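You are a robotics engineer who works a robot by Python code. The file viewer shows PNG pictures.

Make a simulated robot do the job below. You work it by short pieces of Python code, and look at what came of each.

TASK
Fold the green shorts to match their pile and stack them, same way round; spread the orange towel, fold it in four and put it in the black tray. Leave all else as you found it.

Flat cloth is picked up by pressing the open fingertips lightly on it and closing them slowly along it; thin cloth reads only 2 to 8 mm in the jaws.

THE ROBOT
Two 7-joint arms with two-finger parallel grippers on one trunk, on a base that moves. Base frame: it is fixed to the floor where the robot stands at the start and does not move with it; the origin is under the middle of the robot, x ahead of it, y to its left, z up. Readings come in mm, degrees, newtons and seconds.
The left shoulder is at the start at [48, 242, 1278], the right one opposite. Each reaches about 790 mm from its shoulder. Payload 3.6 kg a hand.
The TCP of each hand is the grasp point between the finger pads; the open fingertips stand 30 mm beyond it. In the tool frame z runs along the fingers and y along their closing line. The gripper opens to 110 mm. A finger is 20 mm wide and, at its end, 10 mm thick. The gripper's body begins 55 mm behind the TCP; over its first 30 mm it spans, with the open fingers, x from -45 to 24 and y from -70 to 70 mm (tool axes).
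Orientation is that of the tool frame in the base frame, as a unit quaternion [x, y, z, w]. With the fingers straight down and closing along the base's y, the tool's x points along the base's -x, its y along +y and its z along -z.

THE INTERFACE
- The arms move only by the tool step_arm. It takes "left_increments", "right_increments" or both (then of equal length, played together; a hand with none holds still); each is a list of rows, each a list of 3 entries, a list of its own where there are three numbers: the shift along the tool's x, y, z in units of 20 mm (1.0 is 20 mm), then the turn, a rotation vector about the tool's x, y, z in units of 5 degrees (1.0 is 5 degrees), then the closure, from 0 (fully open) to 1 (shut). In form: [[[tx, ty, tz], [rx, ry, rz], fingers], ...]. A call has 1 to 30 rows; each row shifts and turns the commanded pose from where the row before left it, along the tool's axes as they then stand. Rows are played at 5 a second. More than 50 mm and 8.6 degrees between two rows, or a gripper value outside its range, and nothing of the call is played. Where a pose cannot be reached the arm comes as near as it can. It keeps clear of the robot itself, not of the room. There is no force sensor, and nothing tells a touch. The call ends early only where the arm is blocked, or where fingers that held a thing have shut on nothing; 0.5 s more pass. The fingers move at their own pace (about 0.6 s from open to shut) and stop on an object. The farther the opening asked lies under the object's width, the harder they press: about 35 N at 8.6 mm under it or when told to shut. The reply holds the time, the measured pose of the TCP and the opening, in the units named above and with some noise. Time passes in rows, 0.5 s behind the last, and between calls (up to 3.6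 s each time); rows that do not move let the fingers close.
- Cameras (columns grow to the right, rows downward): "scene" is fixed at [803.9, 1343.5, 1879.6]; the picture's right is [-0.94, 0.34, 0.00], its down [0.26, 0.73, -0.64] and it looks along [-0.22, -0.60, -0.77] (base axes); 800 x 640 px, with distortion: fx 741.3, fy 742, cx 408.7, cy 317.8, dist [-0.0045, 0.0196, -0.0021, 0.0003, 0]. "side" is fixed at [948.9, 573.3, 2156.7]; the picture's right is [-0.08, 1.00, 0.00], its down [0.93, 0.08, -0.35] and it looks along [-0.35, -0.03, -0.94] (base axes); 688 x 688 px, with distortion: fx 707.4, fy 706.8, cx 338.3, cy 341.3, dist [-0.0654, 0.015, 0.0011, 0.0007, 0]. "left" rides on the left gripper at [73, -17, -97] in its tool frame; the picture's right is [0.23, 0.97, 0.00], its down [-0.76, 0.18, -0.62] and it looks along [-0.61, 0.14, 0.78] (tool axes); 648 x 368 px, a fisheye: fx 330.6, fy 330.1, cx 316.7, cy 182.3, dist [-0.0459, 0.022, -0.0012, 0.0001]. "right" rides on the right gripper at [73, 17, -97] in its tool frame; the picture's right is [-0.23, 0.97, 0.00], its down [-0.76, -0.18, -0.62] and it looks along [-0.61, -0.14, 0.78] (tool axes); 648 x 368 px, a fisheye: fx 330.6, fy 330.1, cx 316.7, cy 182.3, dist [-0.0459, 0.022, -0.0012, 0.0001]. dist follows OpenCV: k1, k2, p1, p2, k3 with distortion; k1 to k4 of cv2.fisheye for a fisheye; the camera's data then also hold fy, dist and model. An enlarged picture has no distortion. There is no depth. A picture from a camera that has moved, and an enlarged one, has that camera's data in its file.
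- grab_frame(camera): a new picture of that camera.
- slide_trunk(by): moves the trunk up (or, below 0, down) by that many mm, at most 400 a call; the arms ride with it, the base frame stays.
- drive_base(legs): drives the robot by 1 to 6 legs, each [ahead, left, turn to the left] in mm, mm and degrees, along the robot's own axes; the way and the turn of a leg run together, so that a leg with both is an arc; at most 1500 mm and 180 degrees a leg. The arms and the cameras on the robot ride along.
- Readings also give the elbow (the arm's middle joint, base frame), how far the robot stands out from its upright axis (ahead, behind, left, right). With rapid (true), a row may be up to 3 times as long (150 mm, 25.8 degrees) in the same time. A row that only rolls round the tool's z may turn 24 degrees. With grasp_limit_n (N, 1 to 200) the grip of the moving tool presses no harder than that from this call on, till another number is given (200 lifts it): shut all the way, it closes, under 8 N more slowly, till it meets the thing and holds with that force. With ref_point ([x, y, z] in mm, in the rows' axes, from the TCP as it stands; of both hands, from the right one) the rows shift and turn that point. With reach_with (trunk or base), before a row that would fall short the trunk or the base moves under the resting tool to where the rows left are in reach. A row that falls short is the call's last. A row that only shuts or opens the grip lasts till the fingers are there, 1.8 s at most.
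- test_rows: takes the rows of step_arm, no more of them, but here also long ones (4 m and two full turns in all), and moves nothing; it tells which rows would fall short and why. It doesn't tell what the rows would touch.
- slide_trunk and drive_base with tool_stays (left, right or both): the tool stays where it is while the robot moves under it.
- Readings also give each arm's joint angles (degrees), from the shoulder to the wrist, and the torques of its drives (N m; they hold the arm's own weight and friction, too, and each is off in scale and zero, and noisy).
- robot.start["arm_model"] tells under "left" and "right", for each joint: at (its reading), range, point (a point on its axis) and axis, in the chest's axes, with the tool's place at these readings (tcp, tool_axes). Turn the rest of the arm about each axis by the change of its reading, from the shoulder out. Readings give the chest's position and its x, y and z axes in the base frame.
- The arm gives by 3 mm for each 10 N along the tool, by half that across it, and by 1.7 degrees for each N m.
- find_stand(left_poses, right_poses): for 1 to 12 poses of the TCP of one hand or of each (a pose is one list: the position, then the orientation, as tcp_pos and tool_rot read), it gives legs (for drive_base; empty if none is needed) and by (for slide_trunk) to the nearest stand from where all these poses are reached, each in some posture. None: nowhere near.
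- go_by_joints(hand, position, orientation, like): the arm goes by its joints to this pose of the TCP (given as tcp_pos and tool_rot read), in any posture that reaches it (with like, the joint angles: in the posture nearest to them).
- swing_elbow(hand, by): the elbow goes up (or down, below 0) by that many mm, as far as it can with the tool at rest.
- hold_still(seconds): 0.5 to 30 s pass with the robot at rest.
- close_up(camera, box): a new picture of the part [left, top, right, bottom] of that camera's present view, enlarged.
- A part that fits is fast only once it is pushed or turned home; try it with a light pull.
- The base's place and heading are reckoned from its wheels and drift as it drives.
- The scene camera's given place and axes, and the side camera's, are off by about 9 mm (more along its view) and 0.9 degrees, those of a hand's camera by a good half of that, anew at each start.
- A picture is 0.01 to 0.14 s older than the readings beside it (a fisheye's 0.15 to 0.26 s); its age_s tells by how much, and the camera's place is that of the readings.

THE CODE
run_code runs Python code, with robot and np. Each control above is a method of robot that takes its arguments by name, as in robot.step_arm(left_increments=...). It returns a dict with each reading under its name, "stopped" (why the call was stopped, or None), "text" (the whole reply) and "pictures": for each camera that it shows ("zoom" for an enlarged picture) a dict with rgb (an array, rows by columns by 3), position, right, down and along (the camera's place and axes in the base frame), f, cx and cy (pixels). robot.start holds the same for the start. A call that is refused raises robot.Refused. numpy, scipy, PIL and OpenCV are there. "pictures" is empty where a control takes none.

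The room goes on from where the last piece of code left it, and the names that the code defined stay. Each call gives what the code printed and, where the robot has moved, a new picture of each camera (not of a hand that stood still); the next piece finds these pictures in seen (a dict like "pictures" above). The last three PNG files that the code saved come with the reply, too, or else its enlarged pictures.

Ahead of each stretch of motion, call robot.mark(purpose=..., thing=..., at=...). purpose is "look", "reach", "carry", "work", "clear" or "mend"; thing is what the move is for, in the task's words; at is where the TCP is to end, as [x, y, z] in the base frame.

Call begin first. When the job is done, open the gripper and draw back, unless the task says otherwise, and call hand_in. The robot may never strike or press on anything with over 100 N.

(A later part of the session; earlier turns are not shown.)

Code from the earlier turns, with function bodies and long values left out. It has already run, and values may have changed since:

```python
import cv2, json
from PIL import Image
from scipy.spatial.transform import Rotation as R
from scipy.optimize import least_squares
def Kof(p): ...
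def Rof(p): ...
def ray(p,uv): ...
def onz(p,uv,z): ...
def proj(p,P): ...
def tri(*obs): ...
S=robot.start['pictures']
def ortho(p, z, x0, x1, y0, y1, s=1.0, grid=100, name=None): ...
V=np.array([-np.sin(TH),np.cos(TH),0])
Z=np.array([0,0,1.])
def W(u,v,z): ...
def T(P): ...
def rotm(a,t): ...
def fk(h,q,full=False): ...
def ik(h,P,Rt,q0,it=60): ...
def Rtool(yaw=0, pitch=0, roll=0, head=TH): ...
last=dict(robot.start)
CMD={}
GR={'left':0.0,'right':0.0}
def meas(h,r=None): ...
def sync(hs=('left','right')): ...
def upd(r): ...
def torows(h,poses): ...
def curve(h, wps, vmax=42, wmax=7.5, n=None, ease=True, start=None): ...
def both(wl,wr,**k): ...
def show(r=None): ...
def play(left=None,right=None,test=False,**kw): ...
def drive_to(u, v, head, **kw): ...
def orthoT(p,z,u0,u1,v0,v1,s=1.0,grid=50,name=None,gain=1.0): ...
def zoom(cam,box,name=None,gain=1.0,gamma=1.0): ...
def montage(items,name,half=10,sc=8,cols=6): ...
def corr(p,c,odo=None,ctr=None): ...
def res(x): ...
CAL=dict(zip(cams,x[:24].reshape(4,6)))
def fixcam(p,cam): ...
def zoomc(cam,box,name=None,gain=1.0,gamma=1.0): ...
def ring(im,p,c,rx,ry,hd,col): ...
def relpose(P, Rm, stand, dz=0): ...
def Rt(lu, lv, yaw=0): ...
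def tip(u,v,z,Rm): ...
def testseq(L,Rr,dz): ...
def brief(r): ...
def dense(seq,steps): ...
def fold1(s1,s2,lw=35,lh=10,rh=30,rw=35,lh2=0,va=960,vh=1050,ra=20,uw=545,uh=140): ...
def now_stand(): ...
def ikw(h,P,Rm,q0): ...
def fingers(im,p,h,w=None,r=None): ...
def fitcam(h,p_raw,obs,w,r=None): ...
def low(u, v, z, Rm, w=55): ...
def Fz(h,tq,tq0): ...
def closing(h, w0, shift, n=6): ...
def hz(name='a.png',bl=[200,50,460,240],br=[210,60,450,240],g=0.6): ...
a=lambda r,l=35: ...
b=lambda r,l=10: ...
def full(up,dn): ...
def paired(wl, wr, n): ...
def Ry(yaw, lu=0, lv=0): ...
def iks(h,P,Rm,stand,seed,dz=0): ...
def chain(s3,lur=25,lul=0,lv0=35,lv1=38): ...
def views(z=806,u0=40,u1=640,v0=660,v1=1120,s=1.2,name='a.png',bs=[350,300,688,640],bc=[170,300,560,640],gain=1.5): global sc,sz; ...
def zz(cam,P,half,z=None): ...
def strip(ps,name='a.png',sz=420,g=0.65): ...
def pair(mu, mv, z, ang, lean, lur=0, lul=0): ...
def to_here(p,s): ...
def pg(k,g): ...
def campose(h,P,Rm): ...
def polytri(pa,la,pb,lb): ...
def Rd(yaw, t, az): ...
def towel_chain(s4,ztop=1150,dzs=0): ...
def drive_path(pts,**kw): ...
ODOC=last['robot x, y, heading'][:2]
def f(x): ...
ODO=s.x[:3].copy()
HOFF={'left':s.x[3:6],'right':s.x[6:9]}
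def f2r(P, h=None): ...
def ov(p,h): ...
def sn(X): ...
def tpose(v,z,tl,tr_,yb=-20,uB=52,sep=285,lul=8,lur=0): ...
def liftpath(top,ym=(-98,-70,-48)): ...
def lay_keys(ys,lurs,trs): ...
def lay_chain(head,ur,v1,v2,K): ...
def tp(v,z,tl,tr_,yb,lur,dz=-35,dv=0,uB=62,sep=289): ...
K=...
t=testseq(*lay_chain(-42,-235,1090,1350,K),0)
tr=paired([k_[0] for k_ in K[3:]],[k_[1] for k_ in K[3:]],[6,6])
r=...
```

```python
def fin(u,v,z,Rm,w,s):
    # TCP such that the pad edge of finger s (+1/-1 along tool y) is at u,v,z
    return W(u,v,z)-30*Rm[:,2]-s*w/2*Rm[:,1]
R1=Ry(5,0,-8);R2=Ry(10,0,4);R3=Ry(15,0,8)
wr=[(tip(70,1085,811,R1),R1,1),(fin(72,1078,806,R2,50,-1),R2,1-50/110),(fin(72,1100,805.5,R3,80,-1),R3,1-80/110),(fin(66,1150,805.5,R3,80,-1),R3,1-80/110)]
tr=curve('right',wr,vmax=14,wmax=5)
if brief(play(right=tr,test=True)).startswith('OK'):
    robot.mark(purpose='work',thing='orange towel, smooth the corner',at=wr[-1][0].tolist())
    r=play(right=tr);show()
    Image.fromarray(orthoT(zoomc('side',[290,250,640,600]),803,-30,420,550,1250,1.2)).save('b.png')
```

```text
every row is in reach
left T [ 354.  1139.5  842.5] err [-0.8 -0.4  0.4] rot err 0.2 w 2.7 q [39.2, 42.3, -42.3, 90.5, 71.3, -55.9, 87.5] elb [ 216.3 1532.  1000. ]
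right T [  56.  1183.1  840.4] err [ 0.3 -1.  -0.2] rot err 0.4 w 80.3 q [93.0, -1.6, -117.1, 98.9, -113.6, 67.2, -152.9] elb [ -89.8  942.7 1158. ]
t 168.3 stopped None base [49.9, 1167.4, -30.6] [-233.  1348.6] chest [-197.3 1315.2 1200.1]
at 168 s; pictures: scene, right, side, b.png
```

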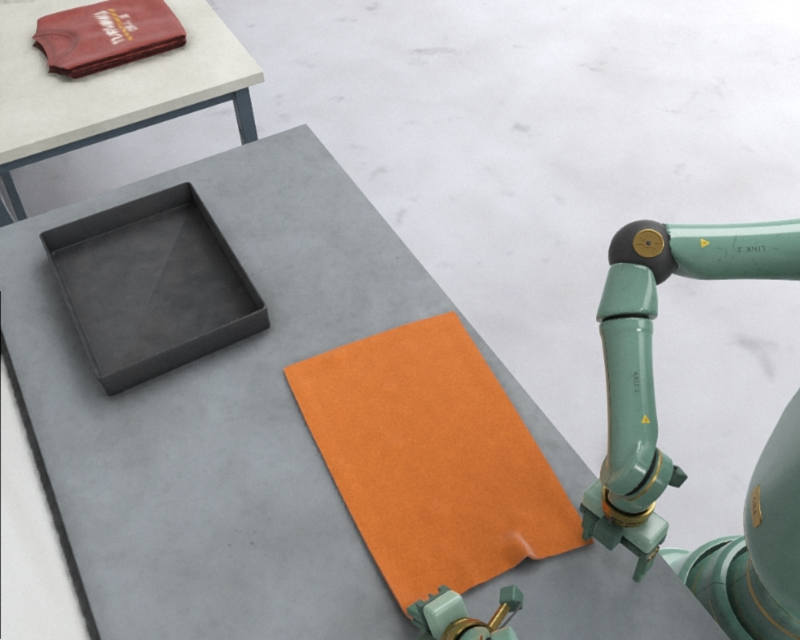

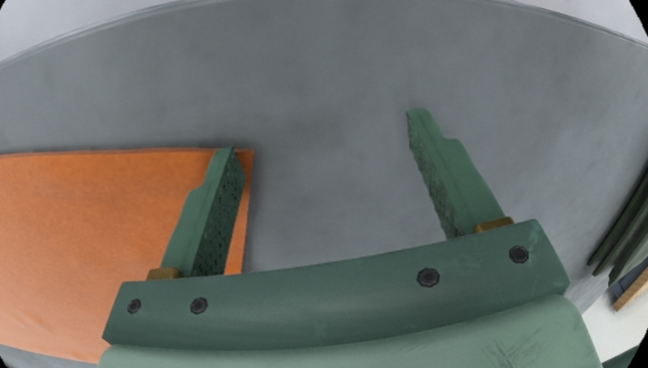

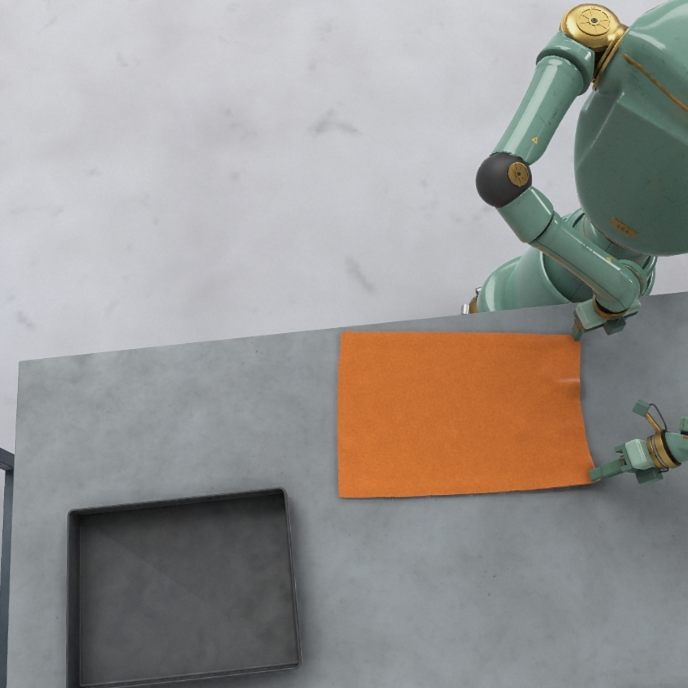

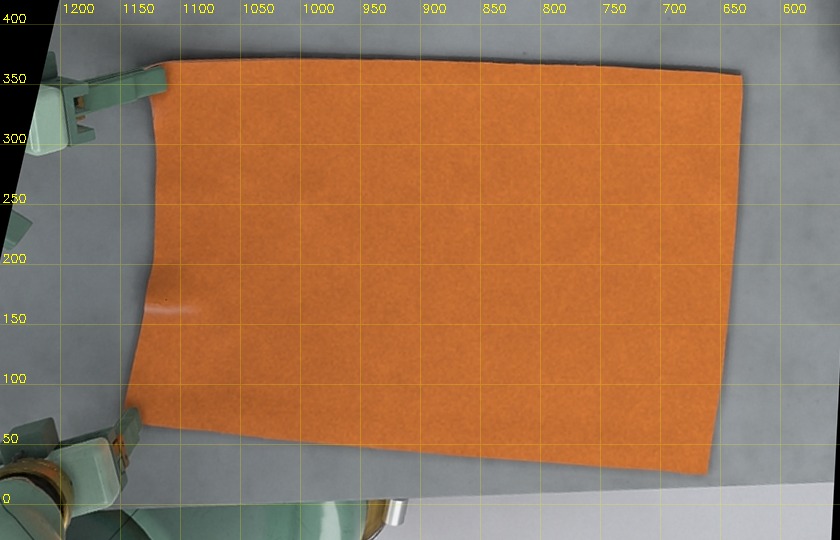

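```python
Ra=Ry(0,8,-42);s5=(-232,1165,-42)
RL=Ry(0,20,0);RR=Ry(0,0,0);g3=1-66/110
hl=relpose(tip(350,893,865,RL),RL,s5);hr=relpose(tip(66,893,865,RR),RR,s5)
wl=[(tip(372,1122,815,Ra),Ra,1),(tip(381,1124,813,Ra),Ra,1),(tip(381,1128,818,Ra),Ra,1-16/110),(tip(381,1155,822,Ra),Ra,1-20/110),(tip(370,1150,862,Ry(0,12,-28)),Ry(0,12,-28),0.6),(hl[0],hl[1],g3)]
P,Rm=CMD['right']
wr=[(P,Rm,GR['right']),(P,Rm,GR['right']),(P+4*Z,Rm,GR['right']),(P+25*Z,Rm,0.3),(P+50*Z-50*V,Ry(8,0,4),0.35),(hr[0],hr[1],g3)]
tr=paired(wl,wr,[2,1.5,1.5,2,2.5,4.5])
if brief(play(test=True,**tr)).startswith('OK'):
    robot.mark(purpose='clear',thing='orange towel, spread',at=hl[0].tolist())
    r=play(**tr);show()
    Image.fromarray(orthoT(zoomc('side',[290,250,640,600]),803,-30,420,550,1250,1.2)).save('b.png')
```

```text
every row is in reach
left T [ 341.  1080.6  893.9] err [ 0.4 -0.   0.7] rot err 0.3 w 66.4 q [67.4, 19.7, -61.5, 73.2, 76.9, -116.5, 123.5] elb [ 231.7 1365.8 1057.1]
right T [  67.  1077.9  895. ] err [ 0.2 -0.8 -0. ] rot err 0.1 w 66.3 q [103.6, 7.9, -117.3, 100.9, -109.8, 74.2, -151.4] elb [-121.3  900.7 1216. ]
t 171.7 stopped None base [49.9, 1167.5, -30.6] [-233.  1348.7] chest [-197.3 1315.1 1200.1]
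at 172 s; pictures: scene, right, left, side, b.png
```

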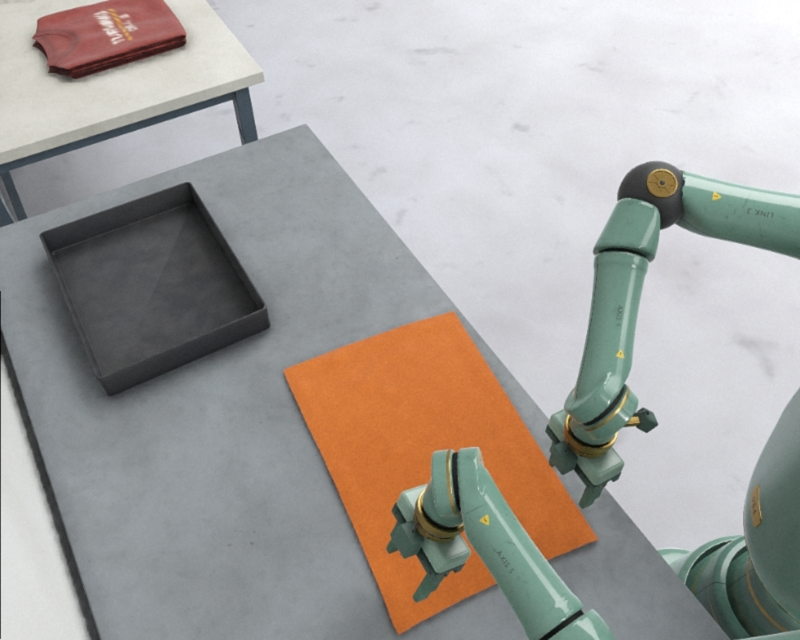

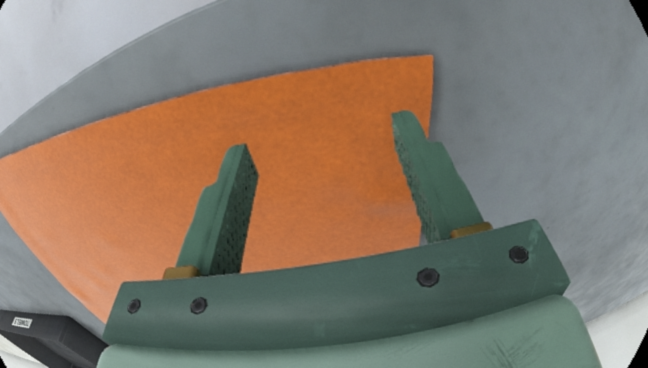

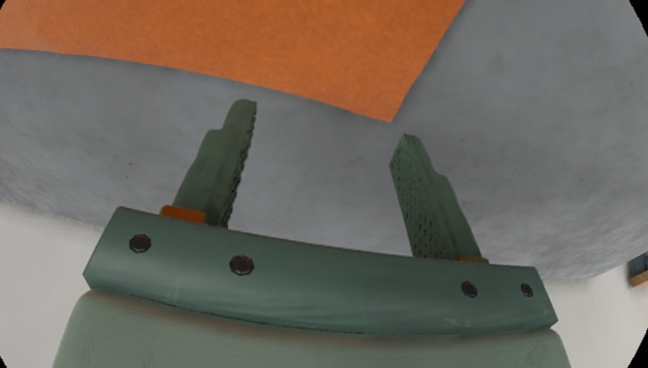

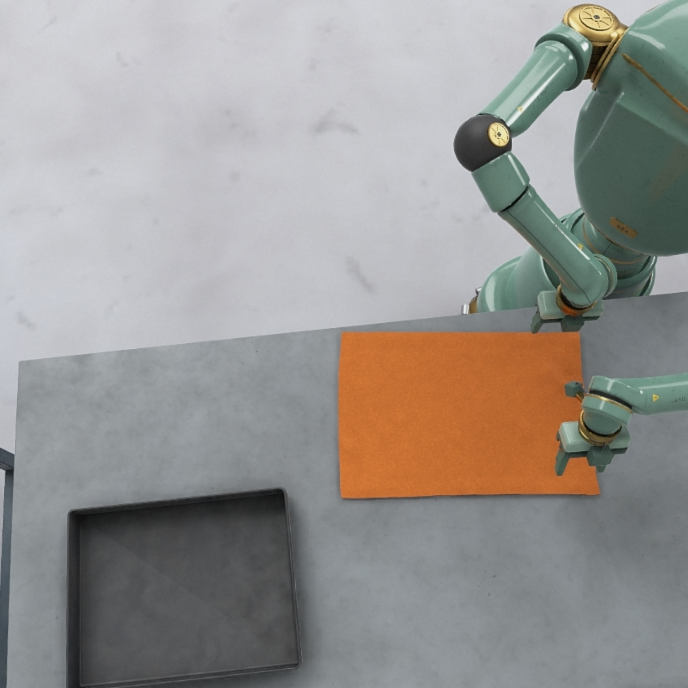

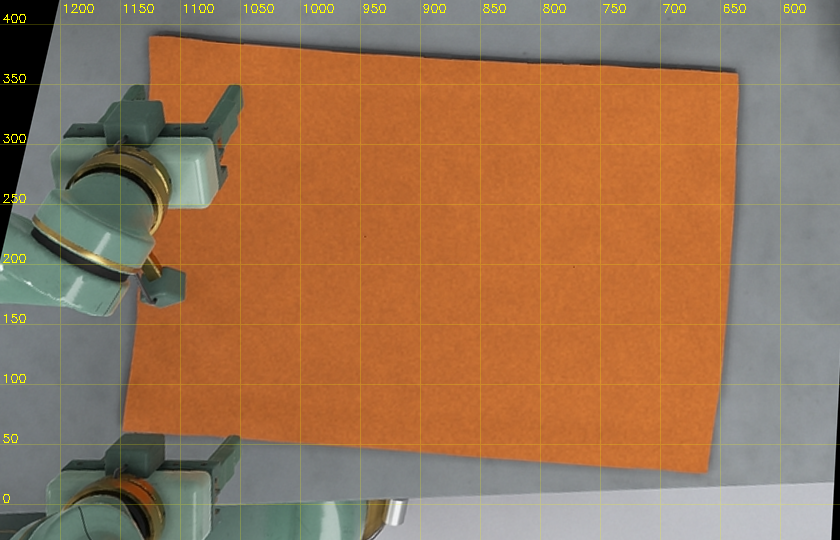

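```python
def raw(cam): return corr(S[cam],CAL[cam])
def towel_quad(p,z=803):
    im=p['rgb'].astype(int);m=((im[...,0]-im[...,2])>60)&(im[...,0]>120)
    m=cv2.morphologyEx(m.astype(np.uint8),cv2.MORPH_OPEN,np.ones((3,3),np.uint8))
    n,lab,st_,_=cv2.connectedComponentsWithStats(m);j=1+np.argmax(st_[1:,4])
    c=max(cv2.findContours((lab==j).astype(np.uint8),cv2.RETR_EXTERNAL,cv2.CHAIN_APPROX_NONE)[0],key=len)[:,0]
    Q=T(onz(p,c,z))[:,:2];return np.array([Q[np.argmax(Q@d)] for d in ((1,1),(1,-1),(-1,-1),(-1,1))])
robot.mark(purpose='reach',thing='orange towel, middle line',at=tip(352,884,865,RL).tolist())
r=drive_to(*s5);show()
sdz=corr(zoom('side',[310,260,620,570]),CAL['side']);scz=corr(zoom('scene',[270,300,620,640]),CAL['scene'])
Q=towel_quad(sdz);print(Q,towel_quad(scz))
```

```text
leg [ 123.2 -136.3   -0.4]
left T [340.3 892.8 893.1] err [0. 0. 0.] rot err 0.0 w 66.4 q [67.4, 19.6, -61.7, 73.1, 76.7, -116.6, 123.5] elb [ 233.  1178.3 1055.9]
right T [ 66.6 892.6 894.9] err [0. 0. 0.] rot err 0.0 w 66.3 q [103.6, 7.9, -117.3, 101.0, -109.8, 74.2, -151.4] elb [-123.5  716.7 1215.9]
t 174.3 stopped None base [83.5, 986.5, -31.2] [-234.6 1164.7] chest [-195.9 1131.1 1199.9]
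[[ 399.8 1112.7]
 [ 352.2  625.7]
 [  21.5  661.8]
 [  73.5 1146.4]] [[ 399.7 1113.5]
 [ 350.8  624.7]
 [  21.   663.6]
 [  68.2 1082.2]]
at 174 s; pictures: scene, right, left, side, 364_zoom.png, 365_zoom.png
```

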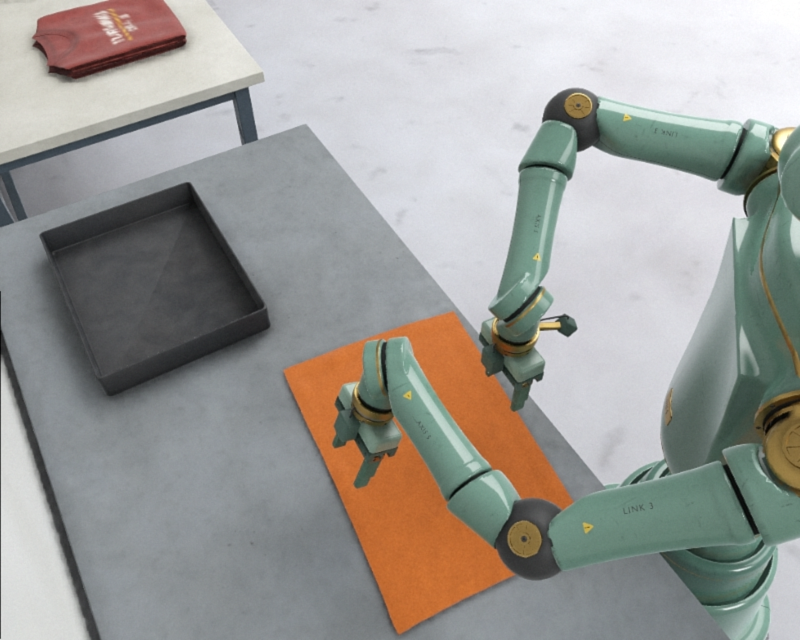

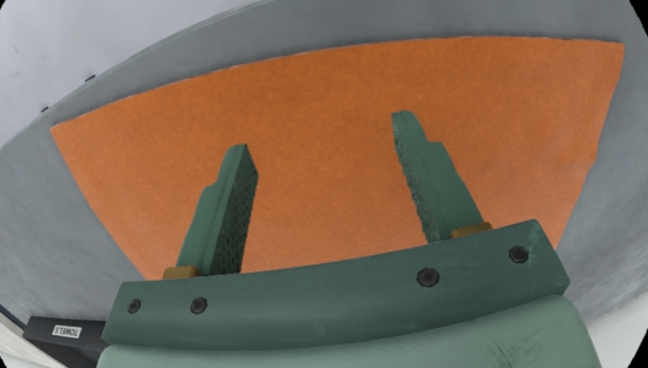

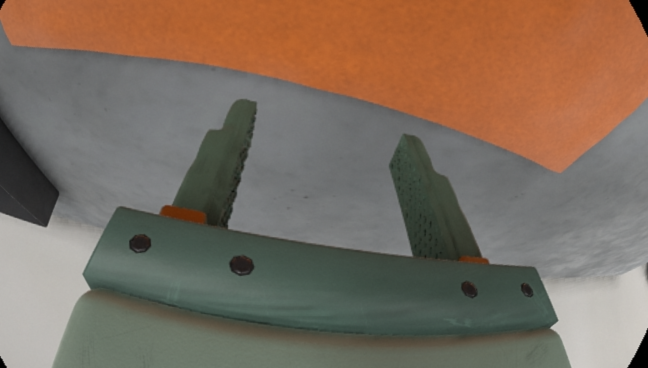

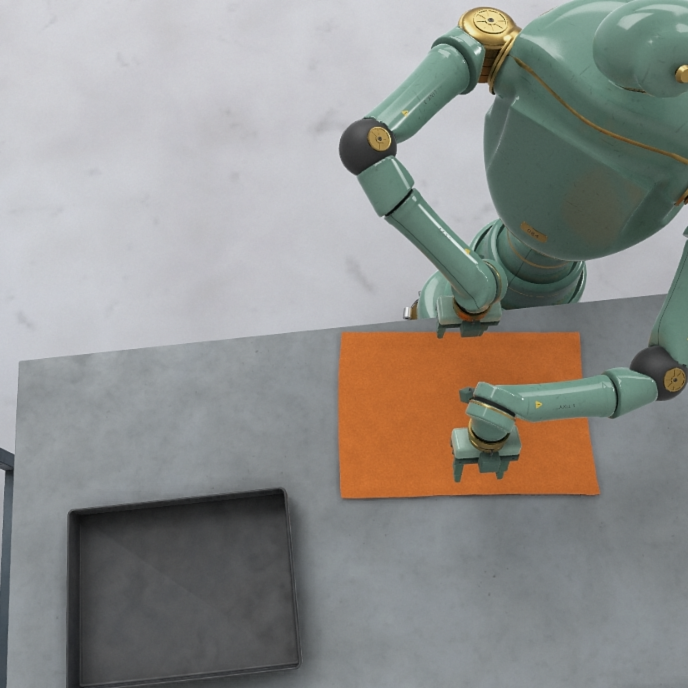

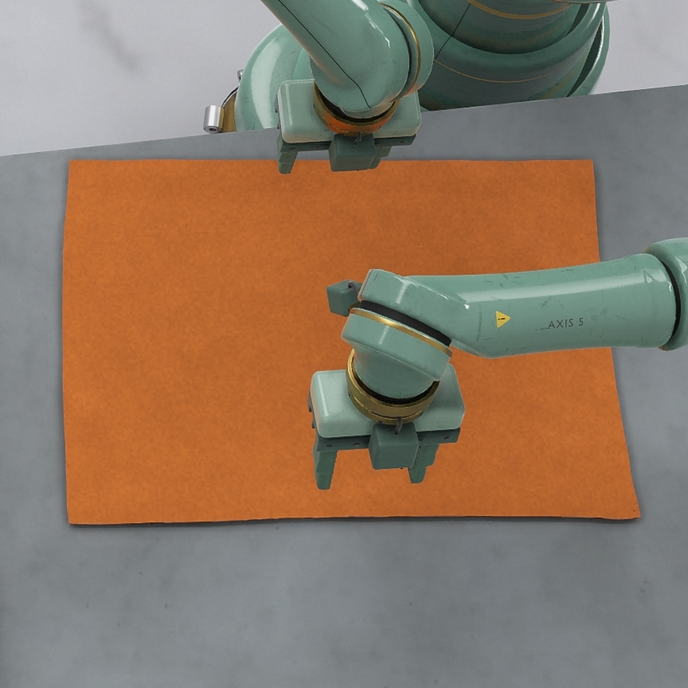

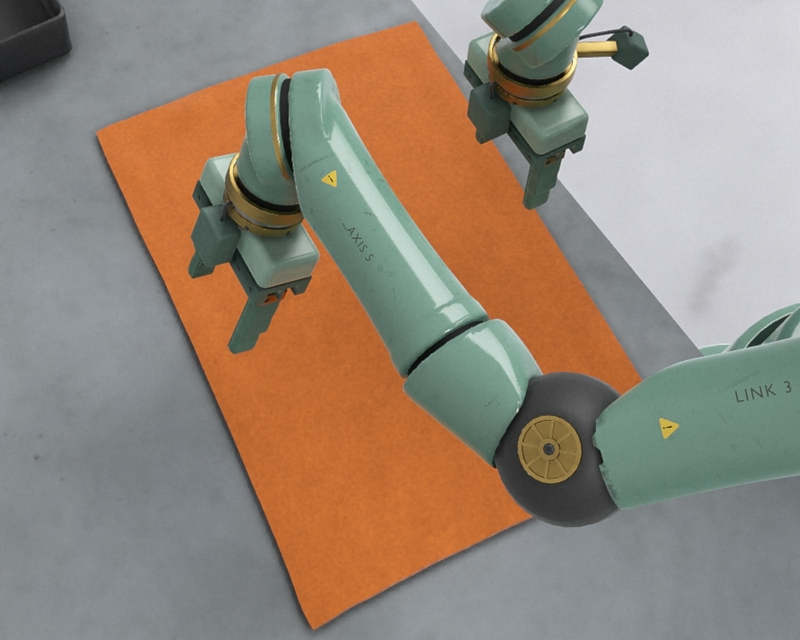

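```python
def fit_odo(ob,prior=None):
    global ODO,ODOC,HOFF
    ODOC=last['robot x, y, heading'][:2];p0=np.array(ODO if prior is None else prior)
    def f(x):
        e=[]
        for h,p,X,uv in ob:
            q=corr(p,np.zeros(6),x[:3],ODOC);q['position']=q['position']+(x[3:6] if h=='left' else x[6:9])
            d=ray(q,uv)[0];w=X-q['position'];e+=list((w-d*(w@d))/1.2)
        return np.r_[e,(x[:3]-p0)/[15,15,1.0],x[3:]/3]
    s=least_squares(f,np.r_[p0,np.zeros(6)]);ODO=s.x[:3].copy();HOFF={'left':s.x[3:6],'right':s.x[6:9]};print(np.round(s.x,1),'res',np.round(np.abs(s.fun).max(),1))
pL=fixcam(seen['left'],'left');pR=fixcam(seen['right'],'right')
C_=[W(q_[0],q_[1],803) for q_ in Q]
fit_odo([('left',pL,C_[0],(560,173)),('left',pL,C_[1],(14,45)),('right',pR,C_[2],(50,128)),('right',pR,C_[3],(624,43))])
mF=T(f2r((C_[0]+C_[1])/2,'left'));mN=T(f2r((C_[2]+C_[3])/2,'right'));print(mF,mN)
print('edge by left',T(onz(pL,(330,89),mF[2])),'by right',T(onz(pR,(320,54),mN[2])))
dM=(mF-mN)[:2]/np.linalg.norm((mF-mN)[:2]);aM=np.degrees(np.arctan2(dM[1],dM[0]));print(aM)
pF=mF[:2]-22*dM;pN=mN[:2]+20*dM;print(pF,pN,np.linalg.norm(pF-pN))
def Rz_(a): return R.from_euler('z',a,degrees=True).as_matrix()
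RL=Rz_(aM)@Ry(0,20,0);RR=Rz_(aM)@Ry(0,0,0)
SEP2=np.linalg.norm(pF-pN)-3
def tq(v,z,tl,tr_,uB=68,ang=0,lul=12,lur=5,g=1):
    Ra=Rz_(ang)@Ry(0,lul,-tl);Rb=Rz_(ang)@Ry(-8*(z>900),lur,-tr_);d=np.array([np.cos(np.radians(ang)),np.sin(np.radians(ang))])*SEP2/2;m=np.array([uB+SEP2/2,v])
    return (tip(m[0]+d[0],m[1]+d[1],z,Ra),Ra,g),(tip(m[0]-d[0],m[1]-d[1],z,Rb),Rb,g)
mv=(pF[1]+pN[1])/2
KU=[tq(mv,835,0,0,pN[0]+1,aM,19,0),tq(mv-50,940,18,10,pN[0],aM*.7,16,3),tq(mv-130,1020,36,22,66,aM*.3,12,6),tq(680,1068,48,32,66,0,10,8)]
KD=[tq(685,1036,48,32,66,0,10,8),tq(735,985,46,30,66,0,10,6),tq(820,905,44,30,66,0,8,4),tq(890,845,42,32,66,0,8,3),tq(925,818,42,35,66,0,8,3)]
l=[(tip(pF[0],pF[1],805,RL),RL,g3)]+[k_[0] for k_ in KU+KD];rr=[(tip(pN[0],pN[1],800,RR),RR,g3)]+[k_[1] for k_ in KU+KD]
print(brief(play(test=True,**paired(l,rr,[2]+[2]*9))))
```

```text
[10.9 11.1 -2.6 -3.7  0.2 -1.1  4.1 -0.2  5. ] res 1.7
[379.9 887.  804.1] [ 42.5 908.6 798. ]
edge by left [376.2 896.7 804.1] by right [ 44.1 898.2 798. ]
-3.6645353709808886
[358.  888.4] [ 62.5 907.3] 296.10123138995834
every row is in reach
OK every row is in reach
at 174 s; pictures: scene, side
```

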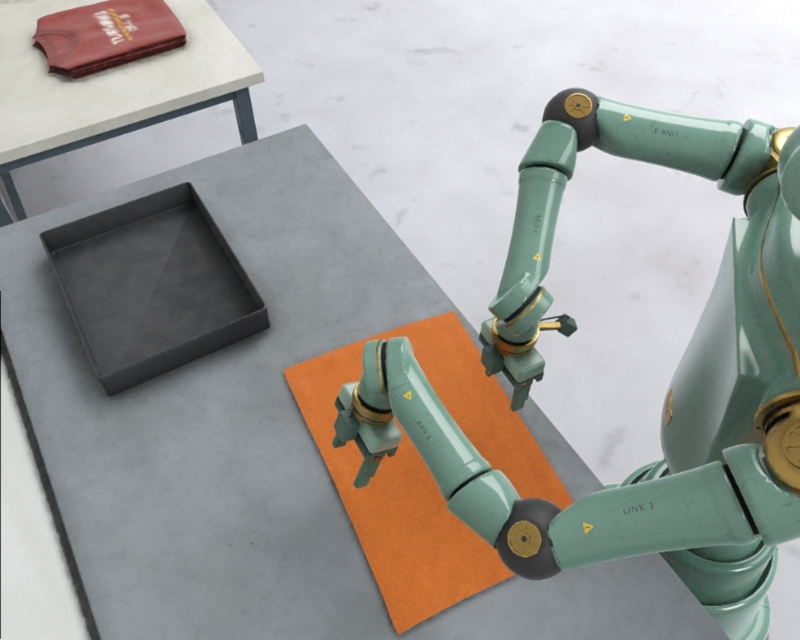

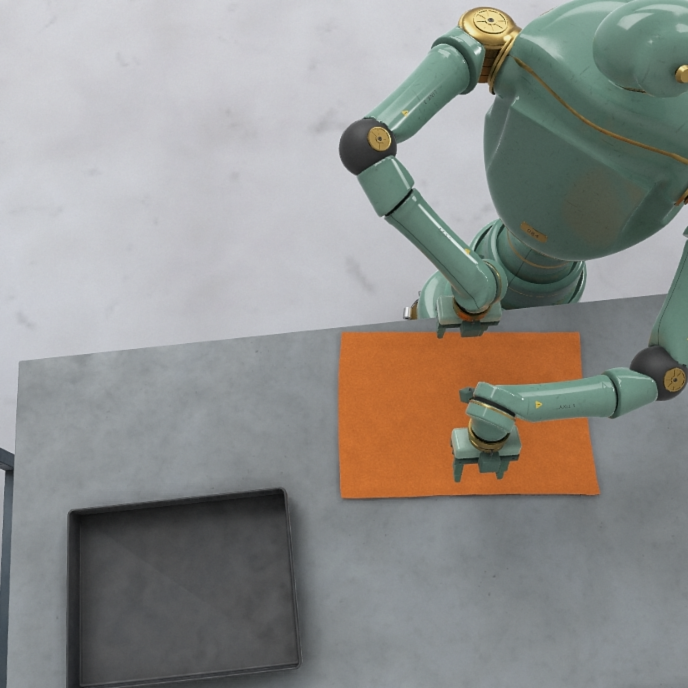

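```python
pF=pF-2*dM
robot.mark(purpose='reach',thing='orange towel, middle line',at=low(pF[0],pF[1],803,RL,66).tolist())
tr=both([(low(pF[0],pF[1],830,RL,66),RL,g3),(low(pF[0],pF[1],812,RL,66),RL,g3)],[(tip(pN[0],pN[1],826,RR),RR,g3),(tip(pN[0],pN[1],807,RR),RR,g3)],vmax=20)
tq0={h:last[h+'_joint torques'] for h in GR}
tr['left']+=[(low(pF[0],pF[1],z,RL,66),RL,g3) for z in (806,802)];tr['right']+=[(tip(pN[0],pN[1],z,RR),RR,g3) for z in (801,797)]
r=play(**tr);show();print({h:round(Fz(h,last[h+'_joint torques'],tq0[h]),1) for h in GR})
ez={h:(meas(h)[0]-CMD[h][0])[2] for h in GR}
if all(1.5<e<6 for e in ez.values()):
    robot.mark(purpose='work',thing='orange towel, pinch the middle line',at=CMD['left'][0].tolist())
    r=play(left=closing('left',66,0*V)[:-1],right=closing('right',66,0*V)[:-1]);show()
```

```text
left T [345.3 889.1 837.2] err [-0.4 -0.1  3.6] rot err 0.5 w 66.4 q [63.9, 17.6, -63.7, 65.7, 66.8, -102.8, 112.5] elb [ 219.3 1175.8 1038.2]
right T [ 62.7 907.6 829.6] err [0.3 0.3 2.6] rot err 0.2 w 66.3 q [95.4, 4.3, -121.1, 96.0, -115.5, 69.6, -143.6] elb [-110.5  731.5 1170. ]
t 175.9 stopped None base [83.5, 986.5, -31.2] [-234.6 1164.7] chest [-197.2 1131.8 1200.4]
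{'left': 7.3, 'right': 6.9}
left T [345.3 889.  837.3] err [-0.5 -0.2  3.7] rot err 0.0 w 7.4 q [63.9, 17.6, -63.4, 65.5, 67.3, -102.8, 112.0] elb [ 220.4 1175.6 1038. ]
right T [ 62.6 907.9 829.8] err [0.1 0.7 2.8] rot err 0.4 w 6.8 q [95.5, 4.4, -121.1, 96.4, -115.9, 69.4, -143.0] elb [-110.5  730.5 1169.9]
t 183.5 stopped None base [83.5, 986.5, -31.2] [-234.6 1164.7] chest [-197.1 1131.7 1200.2]
at 184 s; pictures: scene, right, left, side
```

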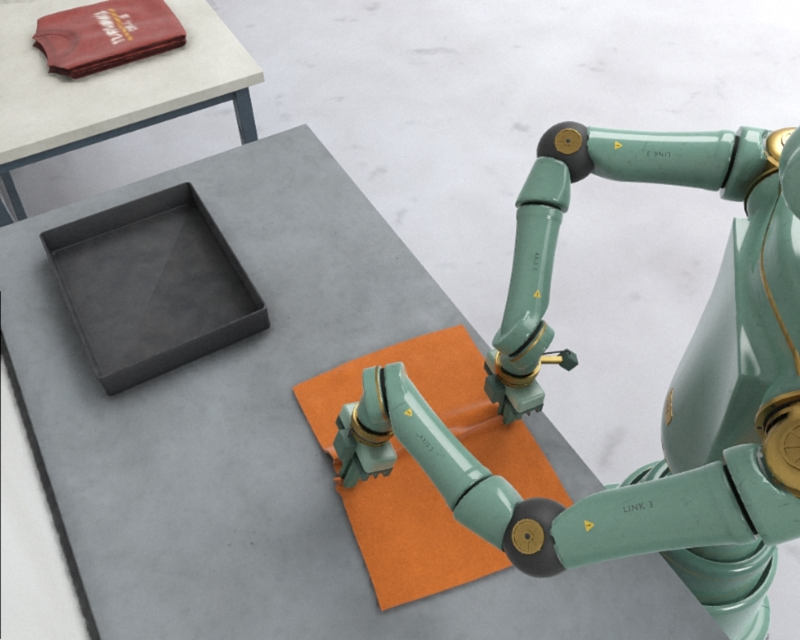

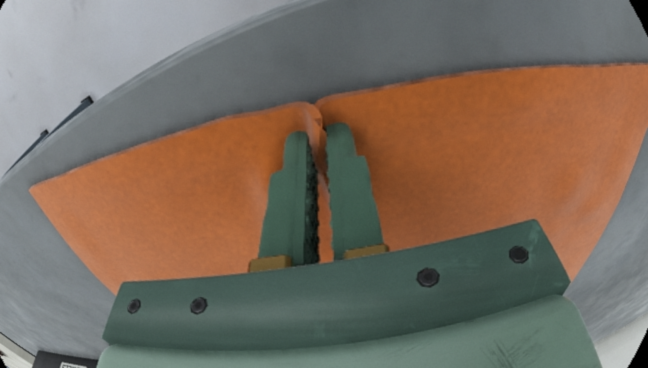

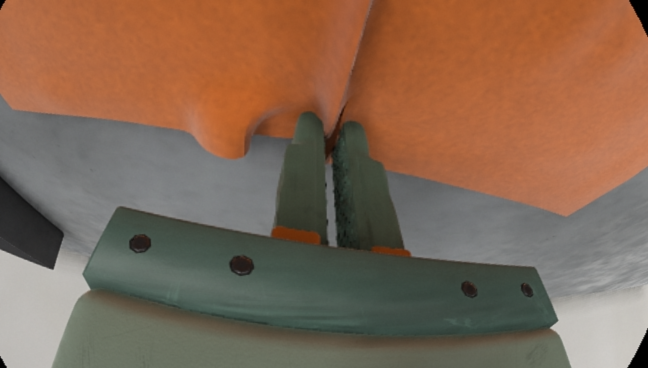

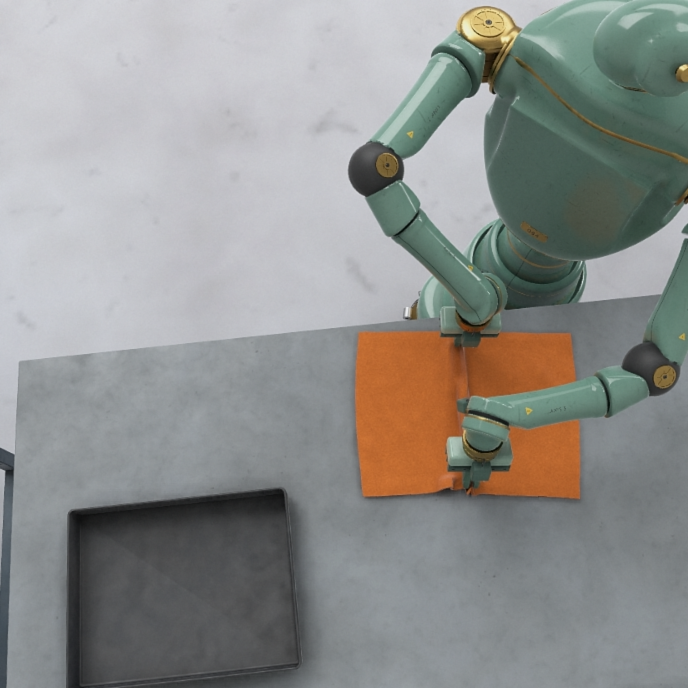

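```python
SEP2=np.linalg.norm(pF-pN)-2
KU=[tq(mv,835,0,0,pN[0]+1,aM,19,0),tq(mv-50,940,18,10,pN[0]+3,aM*.7,16,3),tq(mv-135,1022,38,22,68,aM*.3,12,6),tq(660,1060,52,32,70,0,10,8)]
KD=[tq(664,1024,52,32,70,0,10,8),tq(720,975,48,30,70,0,10,6),tq(815,897,44,30,70,0,8,4),tq(888,842,42,32,70,0,8,3),tq(925,818,42,35,70,0,8,3)]
up=paired([k_[0] for k_ in KU],[k_[1] for k_ in KU],[1.5,4,4,4])
print(brief(play(test=True,left=up['left']+[k_[0] for k_ in KD],right=up['right']+[k_[1] for k_ in KD])))
t=play(test=True,left=up['left']+[k_[0] for k_ in KD],right=up['right']+[k_[1] for k_ in KD])
if brief(t).startswith('OK'):
    robot.mark(purpose='work',thing='orange towel, first fold',at=KU[-1][0][0].tolist())
    r=play(**up);show()
    strip([zz('scene',W(200,660,950),130),zz('side',W(200,660,950),110)],'a.png',480,0.85)
```

```text
every row is in reach
OK every row is in reach
every row is in reach
left T [ 357.1  683.7 1078.6] err [0.2 0.4 0.4] rot err 0.3 w 6.8 q [82.1, 2.1, -42.1, 42.9, 69.0, -63.9, 88.9] elb [ 202.1 1087.2 1134. ]
right T [  65.6  675.8 1084.7] err [-0.3  0.1 -0.5] rot err 0.3 w 6.1 q [133.7, 21.1, -127.5, 103.2, -118.5, 85.3, -163.8] elb [-215.9  702.  1358.9]
t 187.0 stopped None base [83.5, 986.5, -31.2] [-234.6 1164.7] chest [-196.1 1130.9 1200.1]
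at 188 s; pictures: scene, right, left, side, a.png
```

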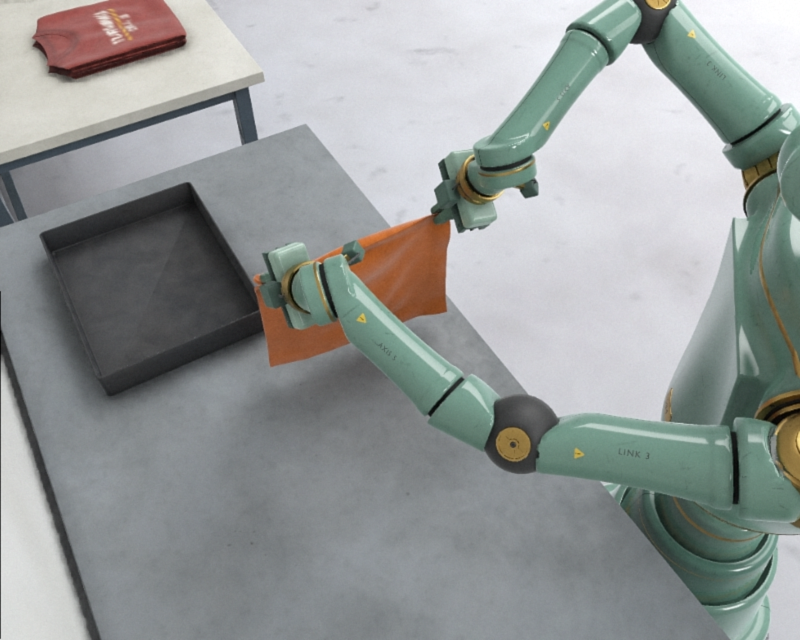

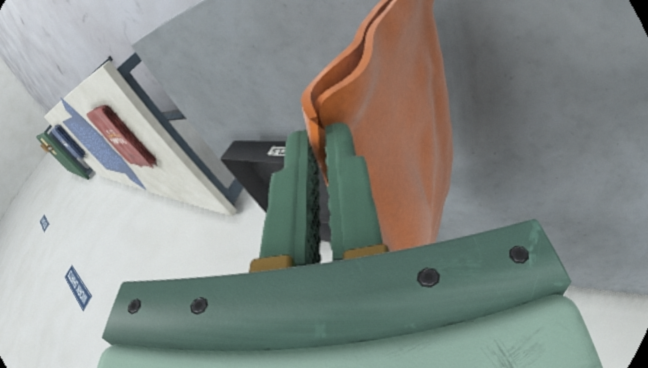

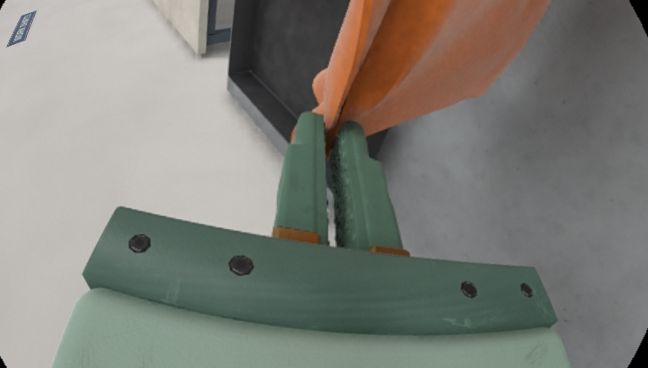

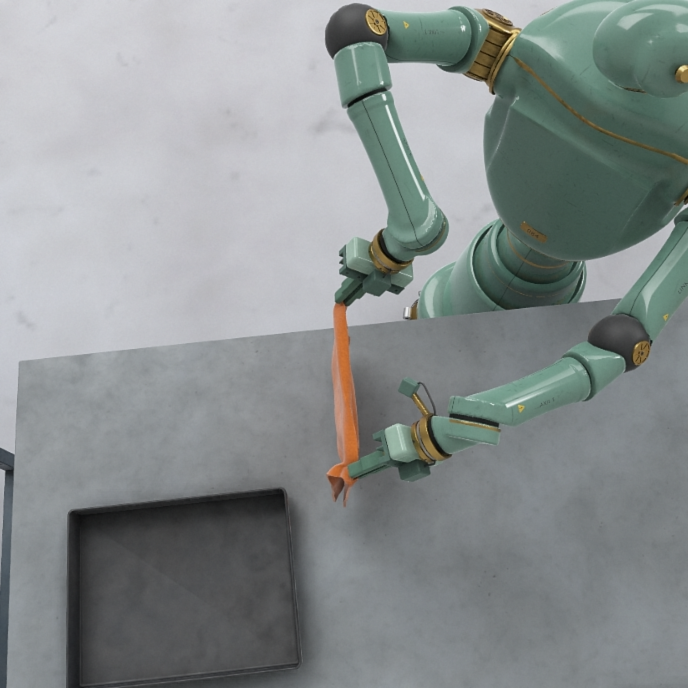

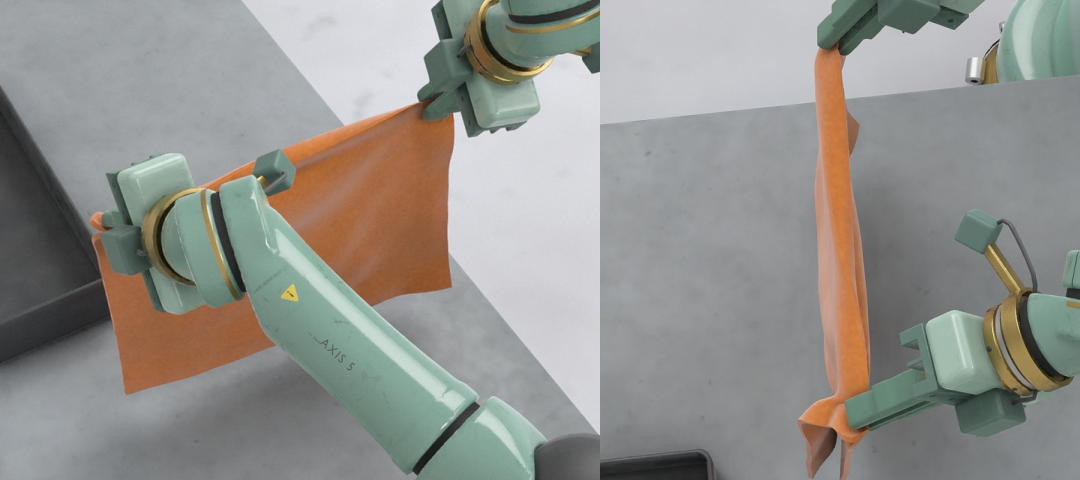

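```python
dn=paired([k_[0] for k_ in KD],[k_[1] for k_ in KD],[1.5,3,5,4,2.5])
if brief(play(test=True,**dn)).startswith('OK'):
    robot.mark(purpose='work',thing='orange towel, first fold',at=KD[-1][0][0].tolist())
    r=play(**dn);show()
    Image.fromarray(np.hstack([orthoT(p,806,0,430,640,1020,1.3) for p in (zoomc('side',[310,280,550,520]),zoomc('scene',[270,300,560,540]))])).save('b.png')
```

```text
every row is in reach
left T [357.9 945.4 840.4] err [-0.1  0.5  0.3] rot err 0.2 w 6.8 q [39.1, 40.3, -40.9, 88.8, 70.9, -56.6, 86.7] elb [ 216.2 1337.4  994. ]
right T [ 68.2 942.7 842.6] err [-0.2  0.5  0.1] rot err 0.3 w 6.0 q [97.1, -20.4, -127.8, 91.5, -138.0, 102.7, -136.8] elb [ -44.6  845.  1175. ]
t 194.7 stopped None base [83.5, 986.5, -31.2] [-234.6 1164.7] chest [-195.4 1131.1 1199.1]
at 195 s; pictures: scene, right, left, side, b.png
```

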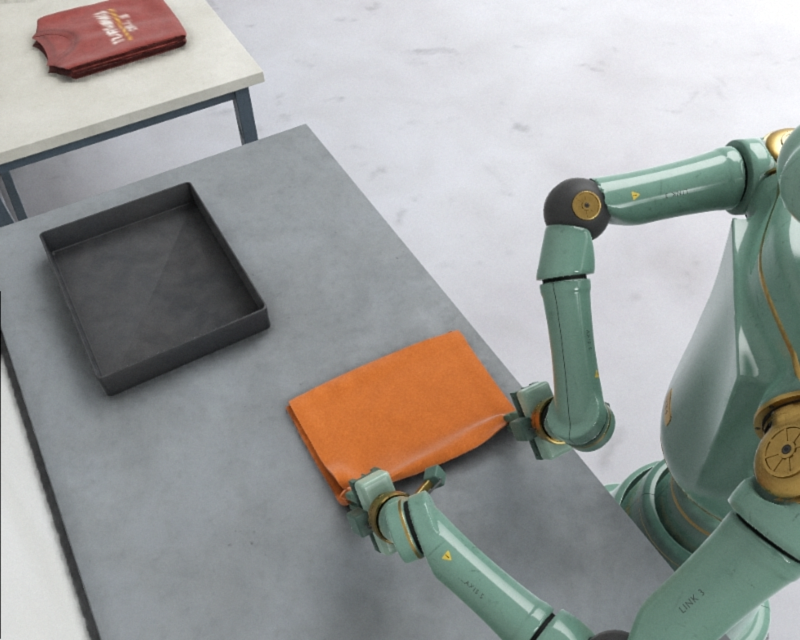

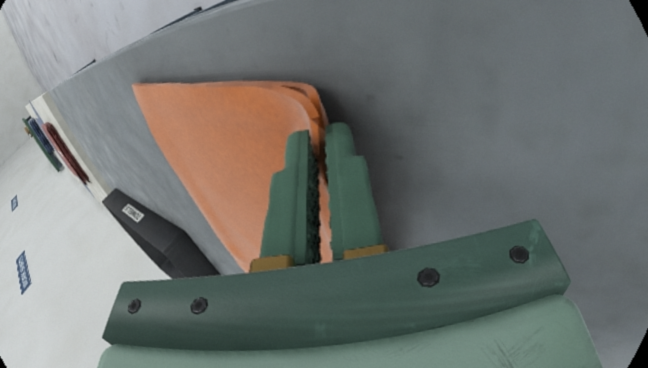

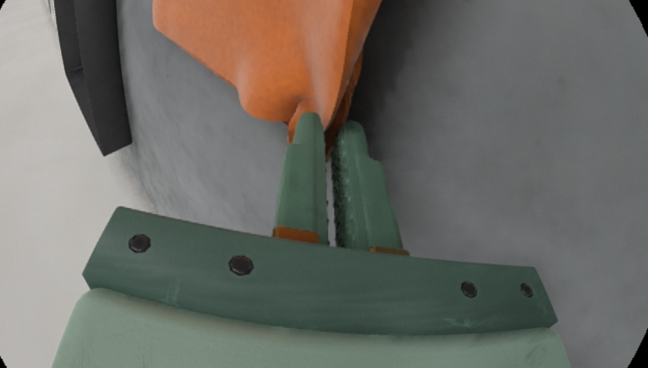

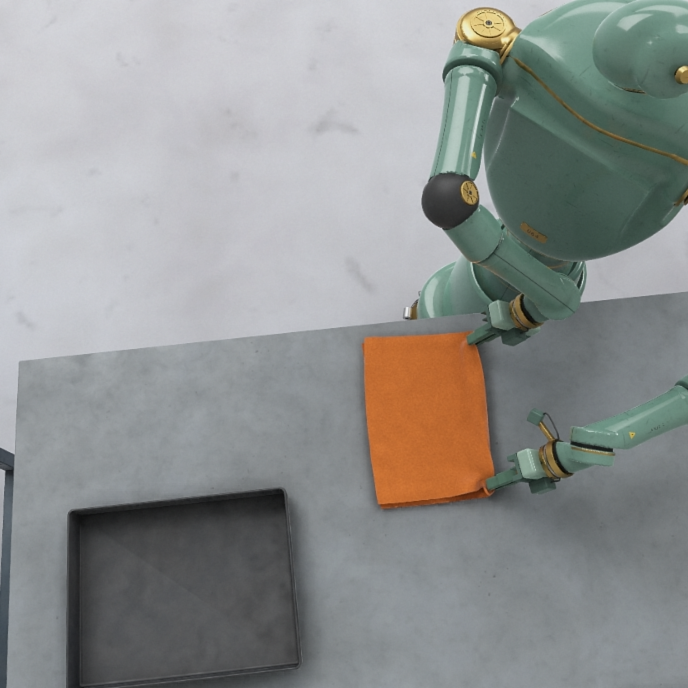

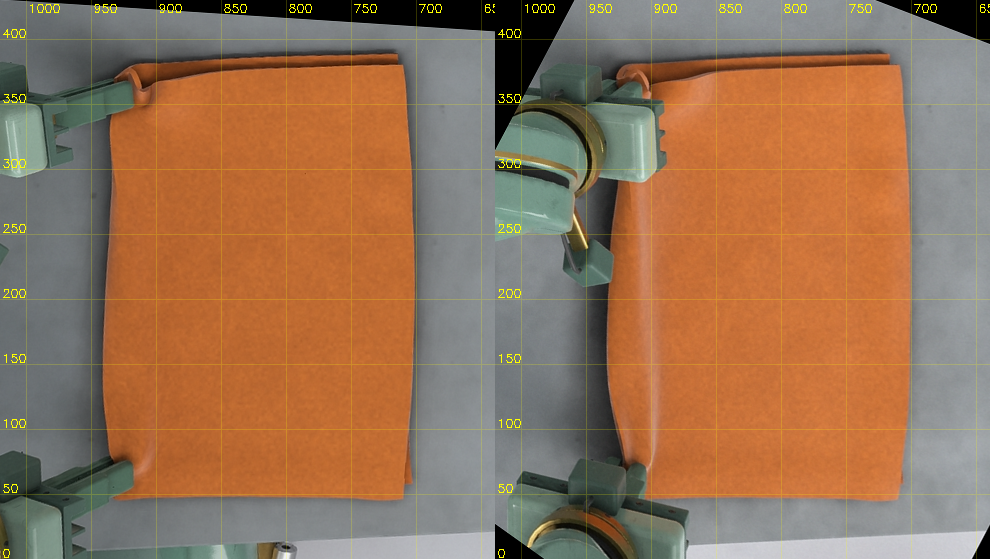

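```python
p0=raw('side')
print('wheels',[onz(p0,uv,60).round() for uv in ((98,308),(120,324),(138,326),(222,332),(245,325),(259,293))])
print('leg',T(onz(corr(S['right'],CAL['right']),(300,72),0)),T(onz(corr(S['right'],CAL['right']),(314,80),0)),T(onz(corr(S['right'],CAL['right']),(310,68),0)))
s6=(-255,830,0)
def tr2(u,vc,z,t,sep=198,g=1,lv=0):
    Rm=Ry(-90,t,0);return (tip(u,vc+sep/2,z,Rm),Rm,g),(tip(u,vc-sep/2,z,Rm),Rm,g)
def chain2(s7,t0=52,u0=598):
    ks=[(tr2(215,828,870,0),s6),(tr2(215,828,803,0),s6),(tr2(225,828,900,15),s6),(tr2(u0,325,1020,t0),s7),(tr2(u0,325,945,t0),s7),(tr2(520,325,880,42),s7),(tr2(438,325,825,28),s7),(tr2(410,325,875,20),s7)]
    st=[1,2,5,2,3,3,2]
    return dense([(k[0][0],k[0][1],s) for k,s in ks],st),dense([(k[1][0],k[1][1],s) for k,s in ks],st)
for s7 in ((-185,325,0),(-185,370,0),(-195,370,-8),(-175,380,-8),(-190,345,-5)):
    for t0 in (50,60): print(s7,t0,brief(testseq(*chain2(s7,t0),0)))
```

```text
wheels [array([ 125., -266.,   60.]), array([ 175., -184.,   60.]), array([ 177., -125.,   60.]), array([175., 147.,  60.]), array([145., 216.,  60.]), array([ 31., 247.,  60.])]
leg [32.2 15.6  0. ] [80.3 47.1  0. ] [33.  53.4  0. ]
(-185, 325, 0) 50 OK every row is in reach
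(-185, 325, 0) 60 OK every row is in reach
(-185, 370, 0) 50 OK every row is in reach
(-185, 370, 0) 60 OK every row is in reach
(-195, 370, -8) 50 r:row 11 (row 11: the arm is stretched; short by 11.0 mm and 0.0 degrees; ano
(-195, 370, -8) 60 OK every row is in reach
(-175, 380, -8) 50 OK every row is in reach
(-175, 380, -8) 60 OK every row is in reach
(-190, 345, -5) 50 OK every row is in reach
(-190, 345, -5) 60 OK every row is in reach
at 195 s; pictures: scene, side
```

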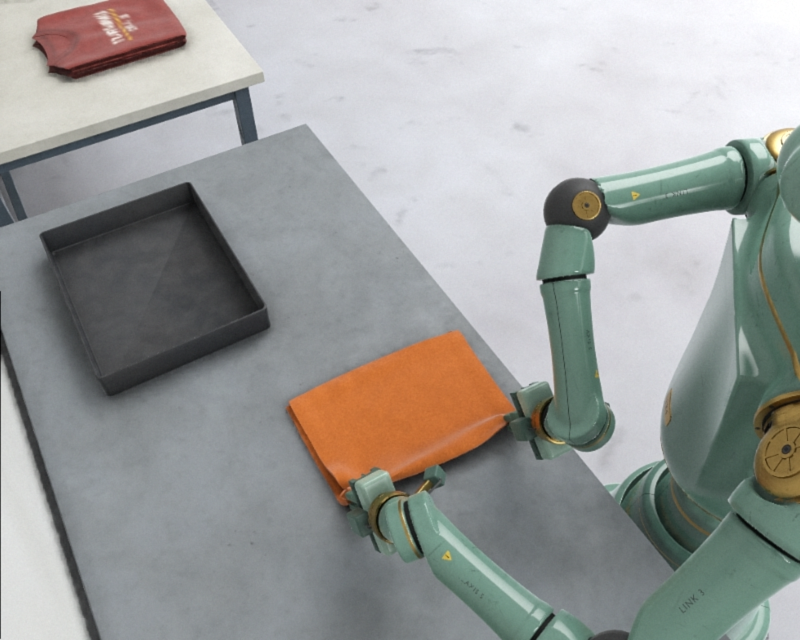

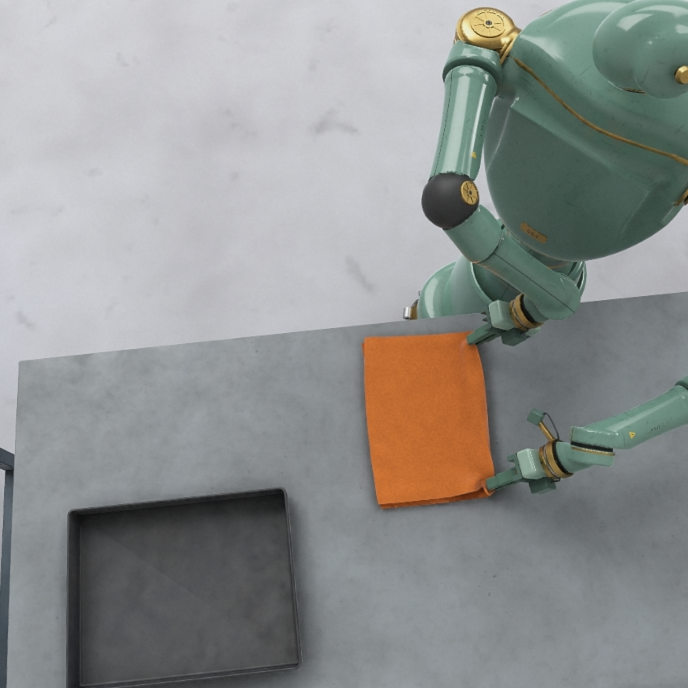

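```python
g6=1-70/110
hl,hr=[relpose(p_[0],p_[1],s6) for p_ in tr2(215,828,875,0)]
ks=[tq(927,824,42,35,70,0,8,3,g=1-24/110),tq(948,830,36,26,70,0,8,3,g=1-26/110),tq(965,850,28,16,70,0,8,3,g=1-30/110)]
wl=[k_[0] for k_ in ks]+[(hl[0],hl[1],g6)];wr=[k_[1] for k_ in ks]+[(hr[0],hr[1],g6)]
tr=paired(wl,wr,[1.5,2,2,17])
if brief(play(test=True,**tr)).startswith('OK'):
    robot.mark(purpose='clear',thing='orange towel, folded in half',at=hl[0].tolist())
    r=play(**tr);show()
    s0=np.array(now_stand())
    robot.mark(purpose='reach',thing='orange towel, second fold line',at=tr2(215,828,875,0)[0][0].tolist())
    if not r['stopped']: r=drive_to(*s6);show()
```

```text
every row is in reach
left T [178.9 921.2 905.9] err [0.1 0.4 0.9] rot err 0.2 w 69.2 q [67.2, 24.2, -68.5, 98.1, 107.4, -125.5, 20.0] elb [ 242.6 1200.7 1055.9]
right T [ 45.5 773.4 905.2] err [-0.2 -0.7  0.2] rot err 0.3 w 69.9 q [80.7, 28.6, -86.4, 99.3, -139.5, 106.3, -53.0] elb [-221.9  662.4 1114.8]
t 199.8 stopped None base [83.5, 986.5, -31.2] [-234.6 1164.7] chest [-195.8 1131.4 1199.7]
leg [ 103.8 -326.9   42.2]
left T [221.1 931.1 905.9] err [0. 0. 0.] rot err 0.0 w 69.2 q [67.2, 24.2, -68.5, 98.1, 107.5, -125.5, 20.0] elb [  78.7 1180.7 1056.1]
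right T [221.6 732.7 905.1] err [0. 0. 0.] rot err 0.0 w 69.9 q [80.8, 28.5, -86.5, 99.2, -139.4, 106.4, -53.1] elb [  99.6  470.5 1115.1]
t 202.4 stopped None base [134.0, 660.5, 11.3] [-247.2  835. ] chest [-197.5  833.2 1199.5]
at 202 s; pictures: scene, right, left, side
```

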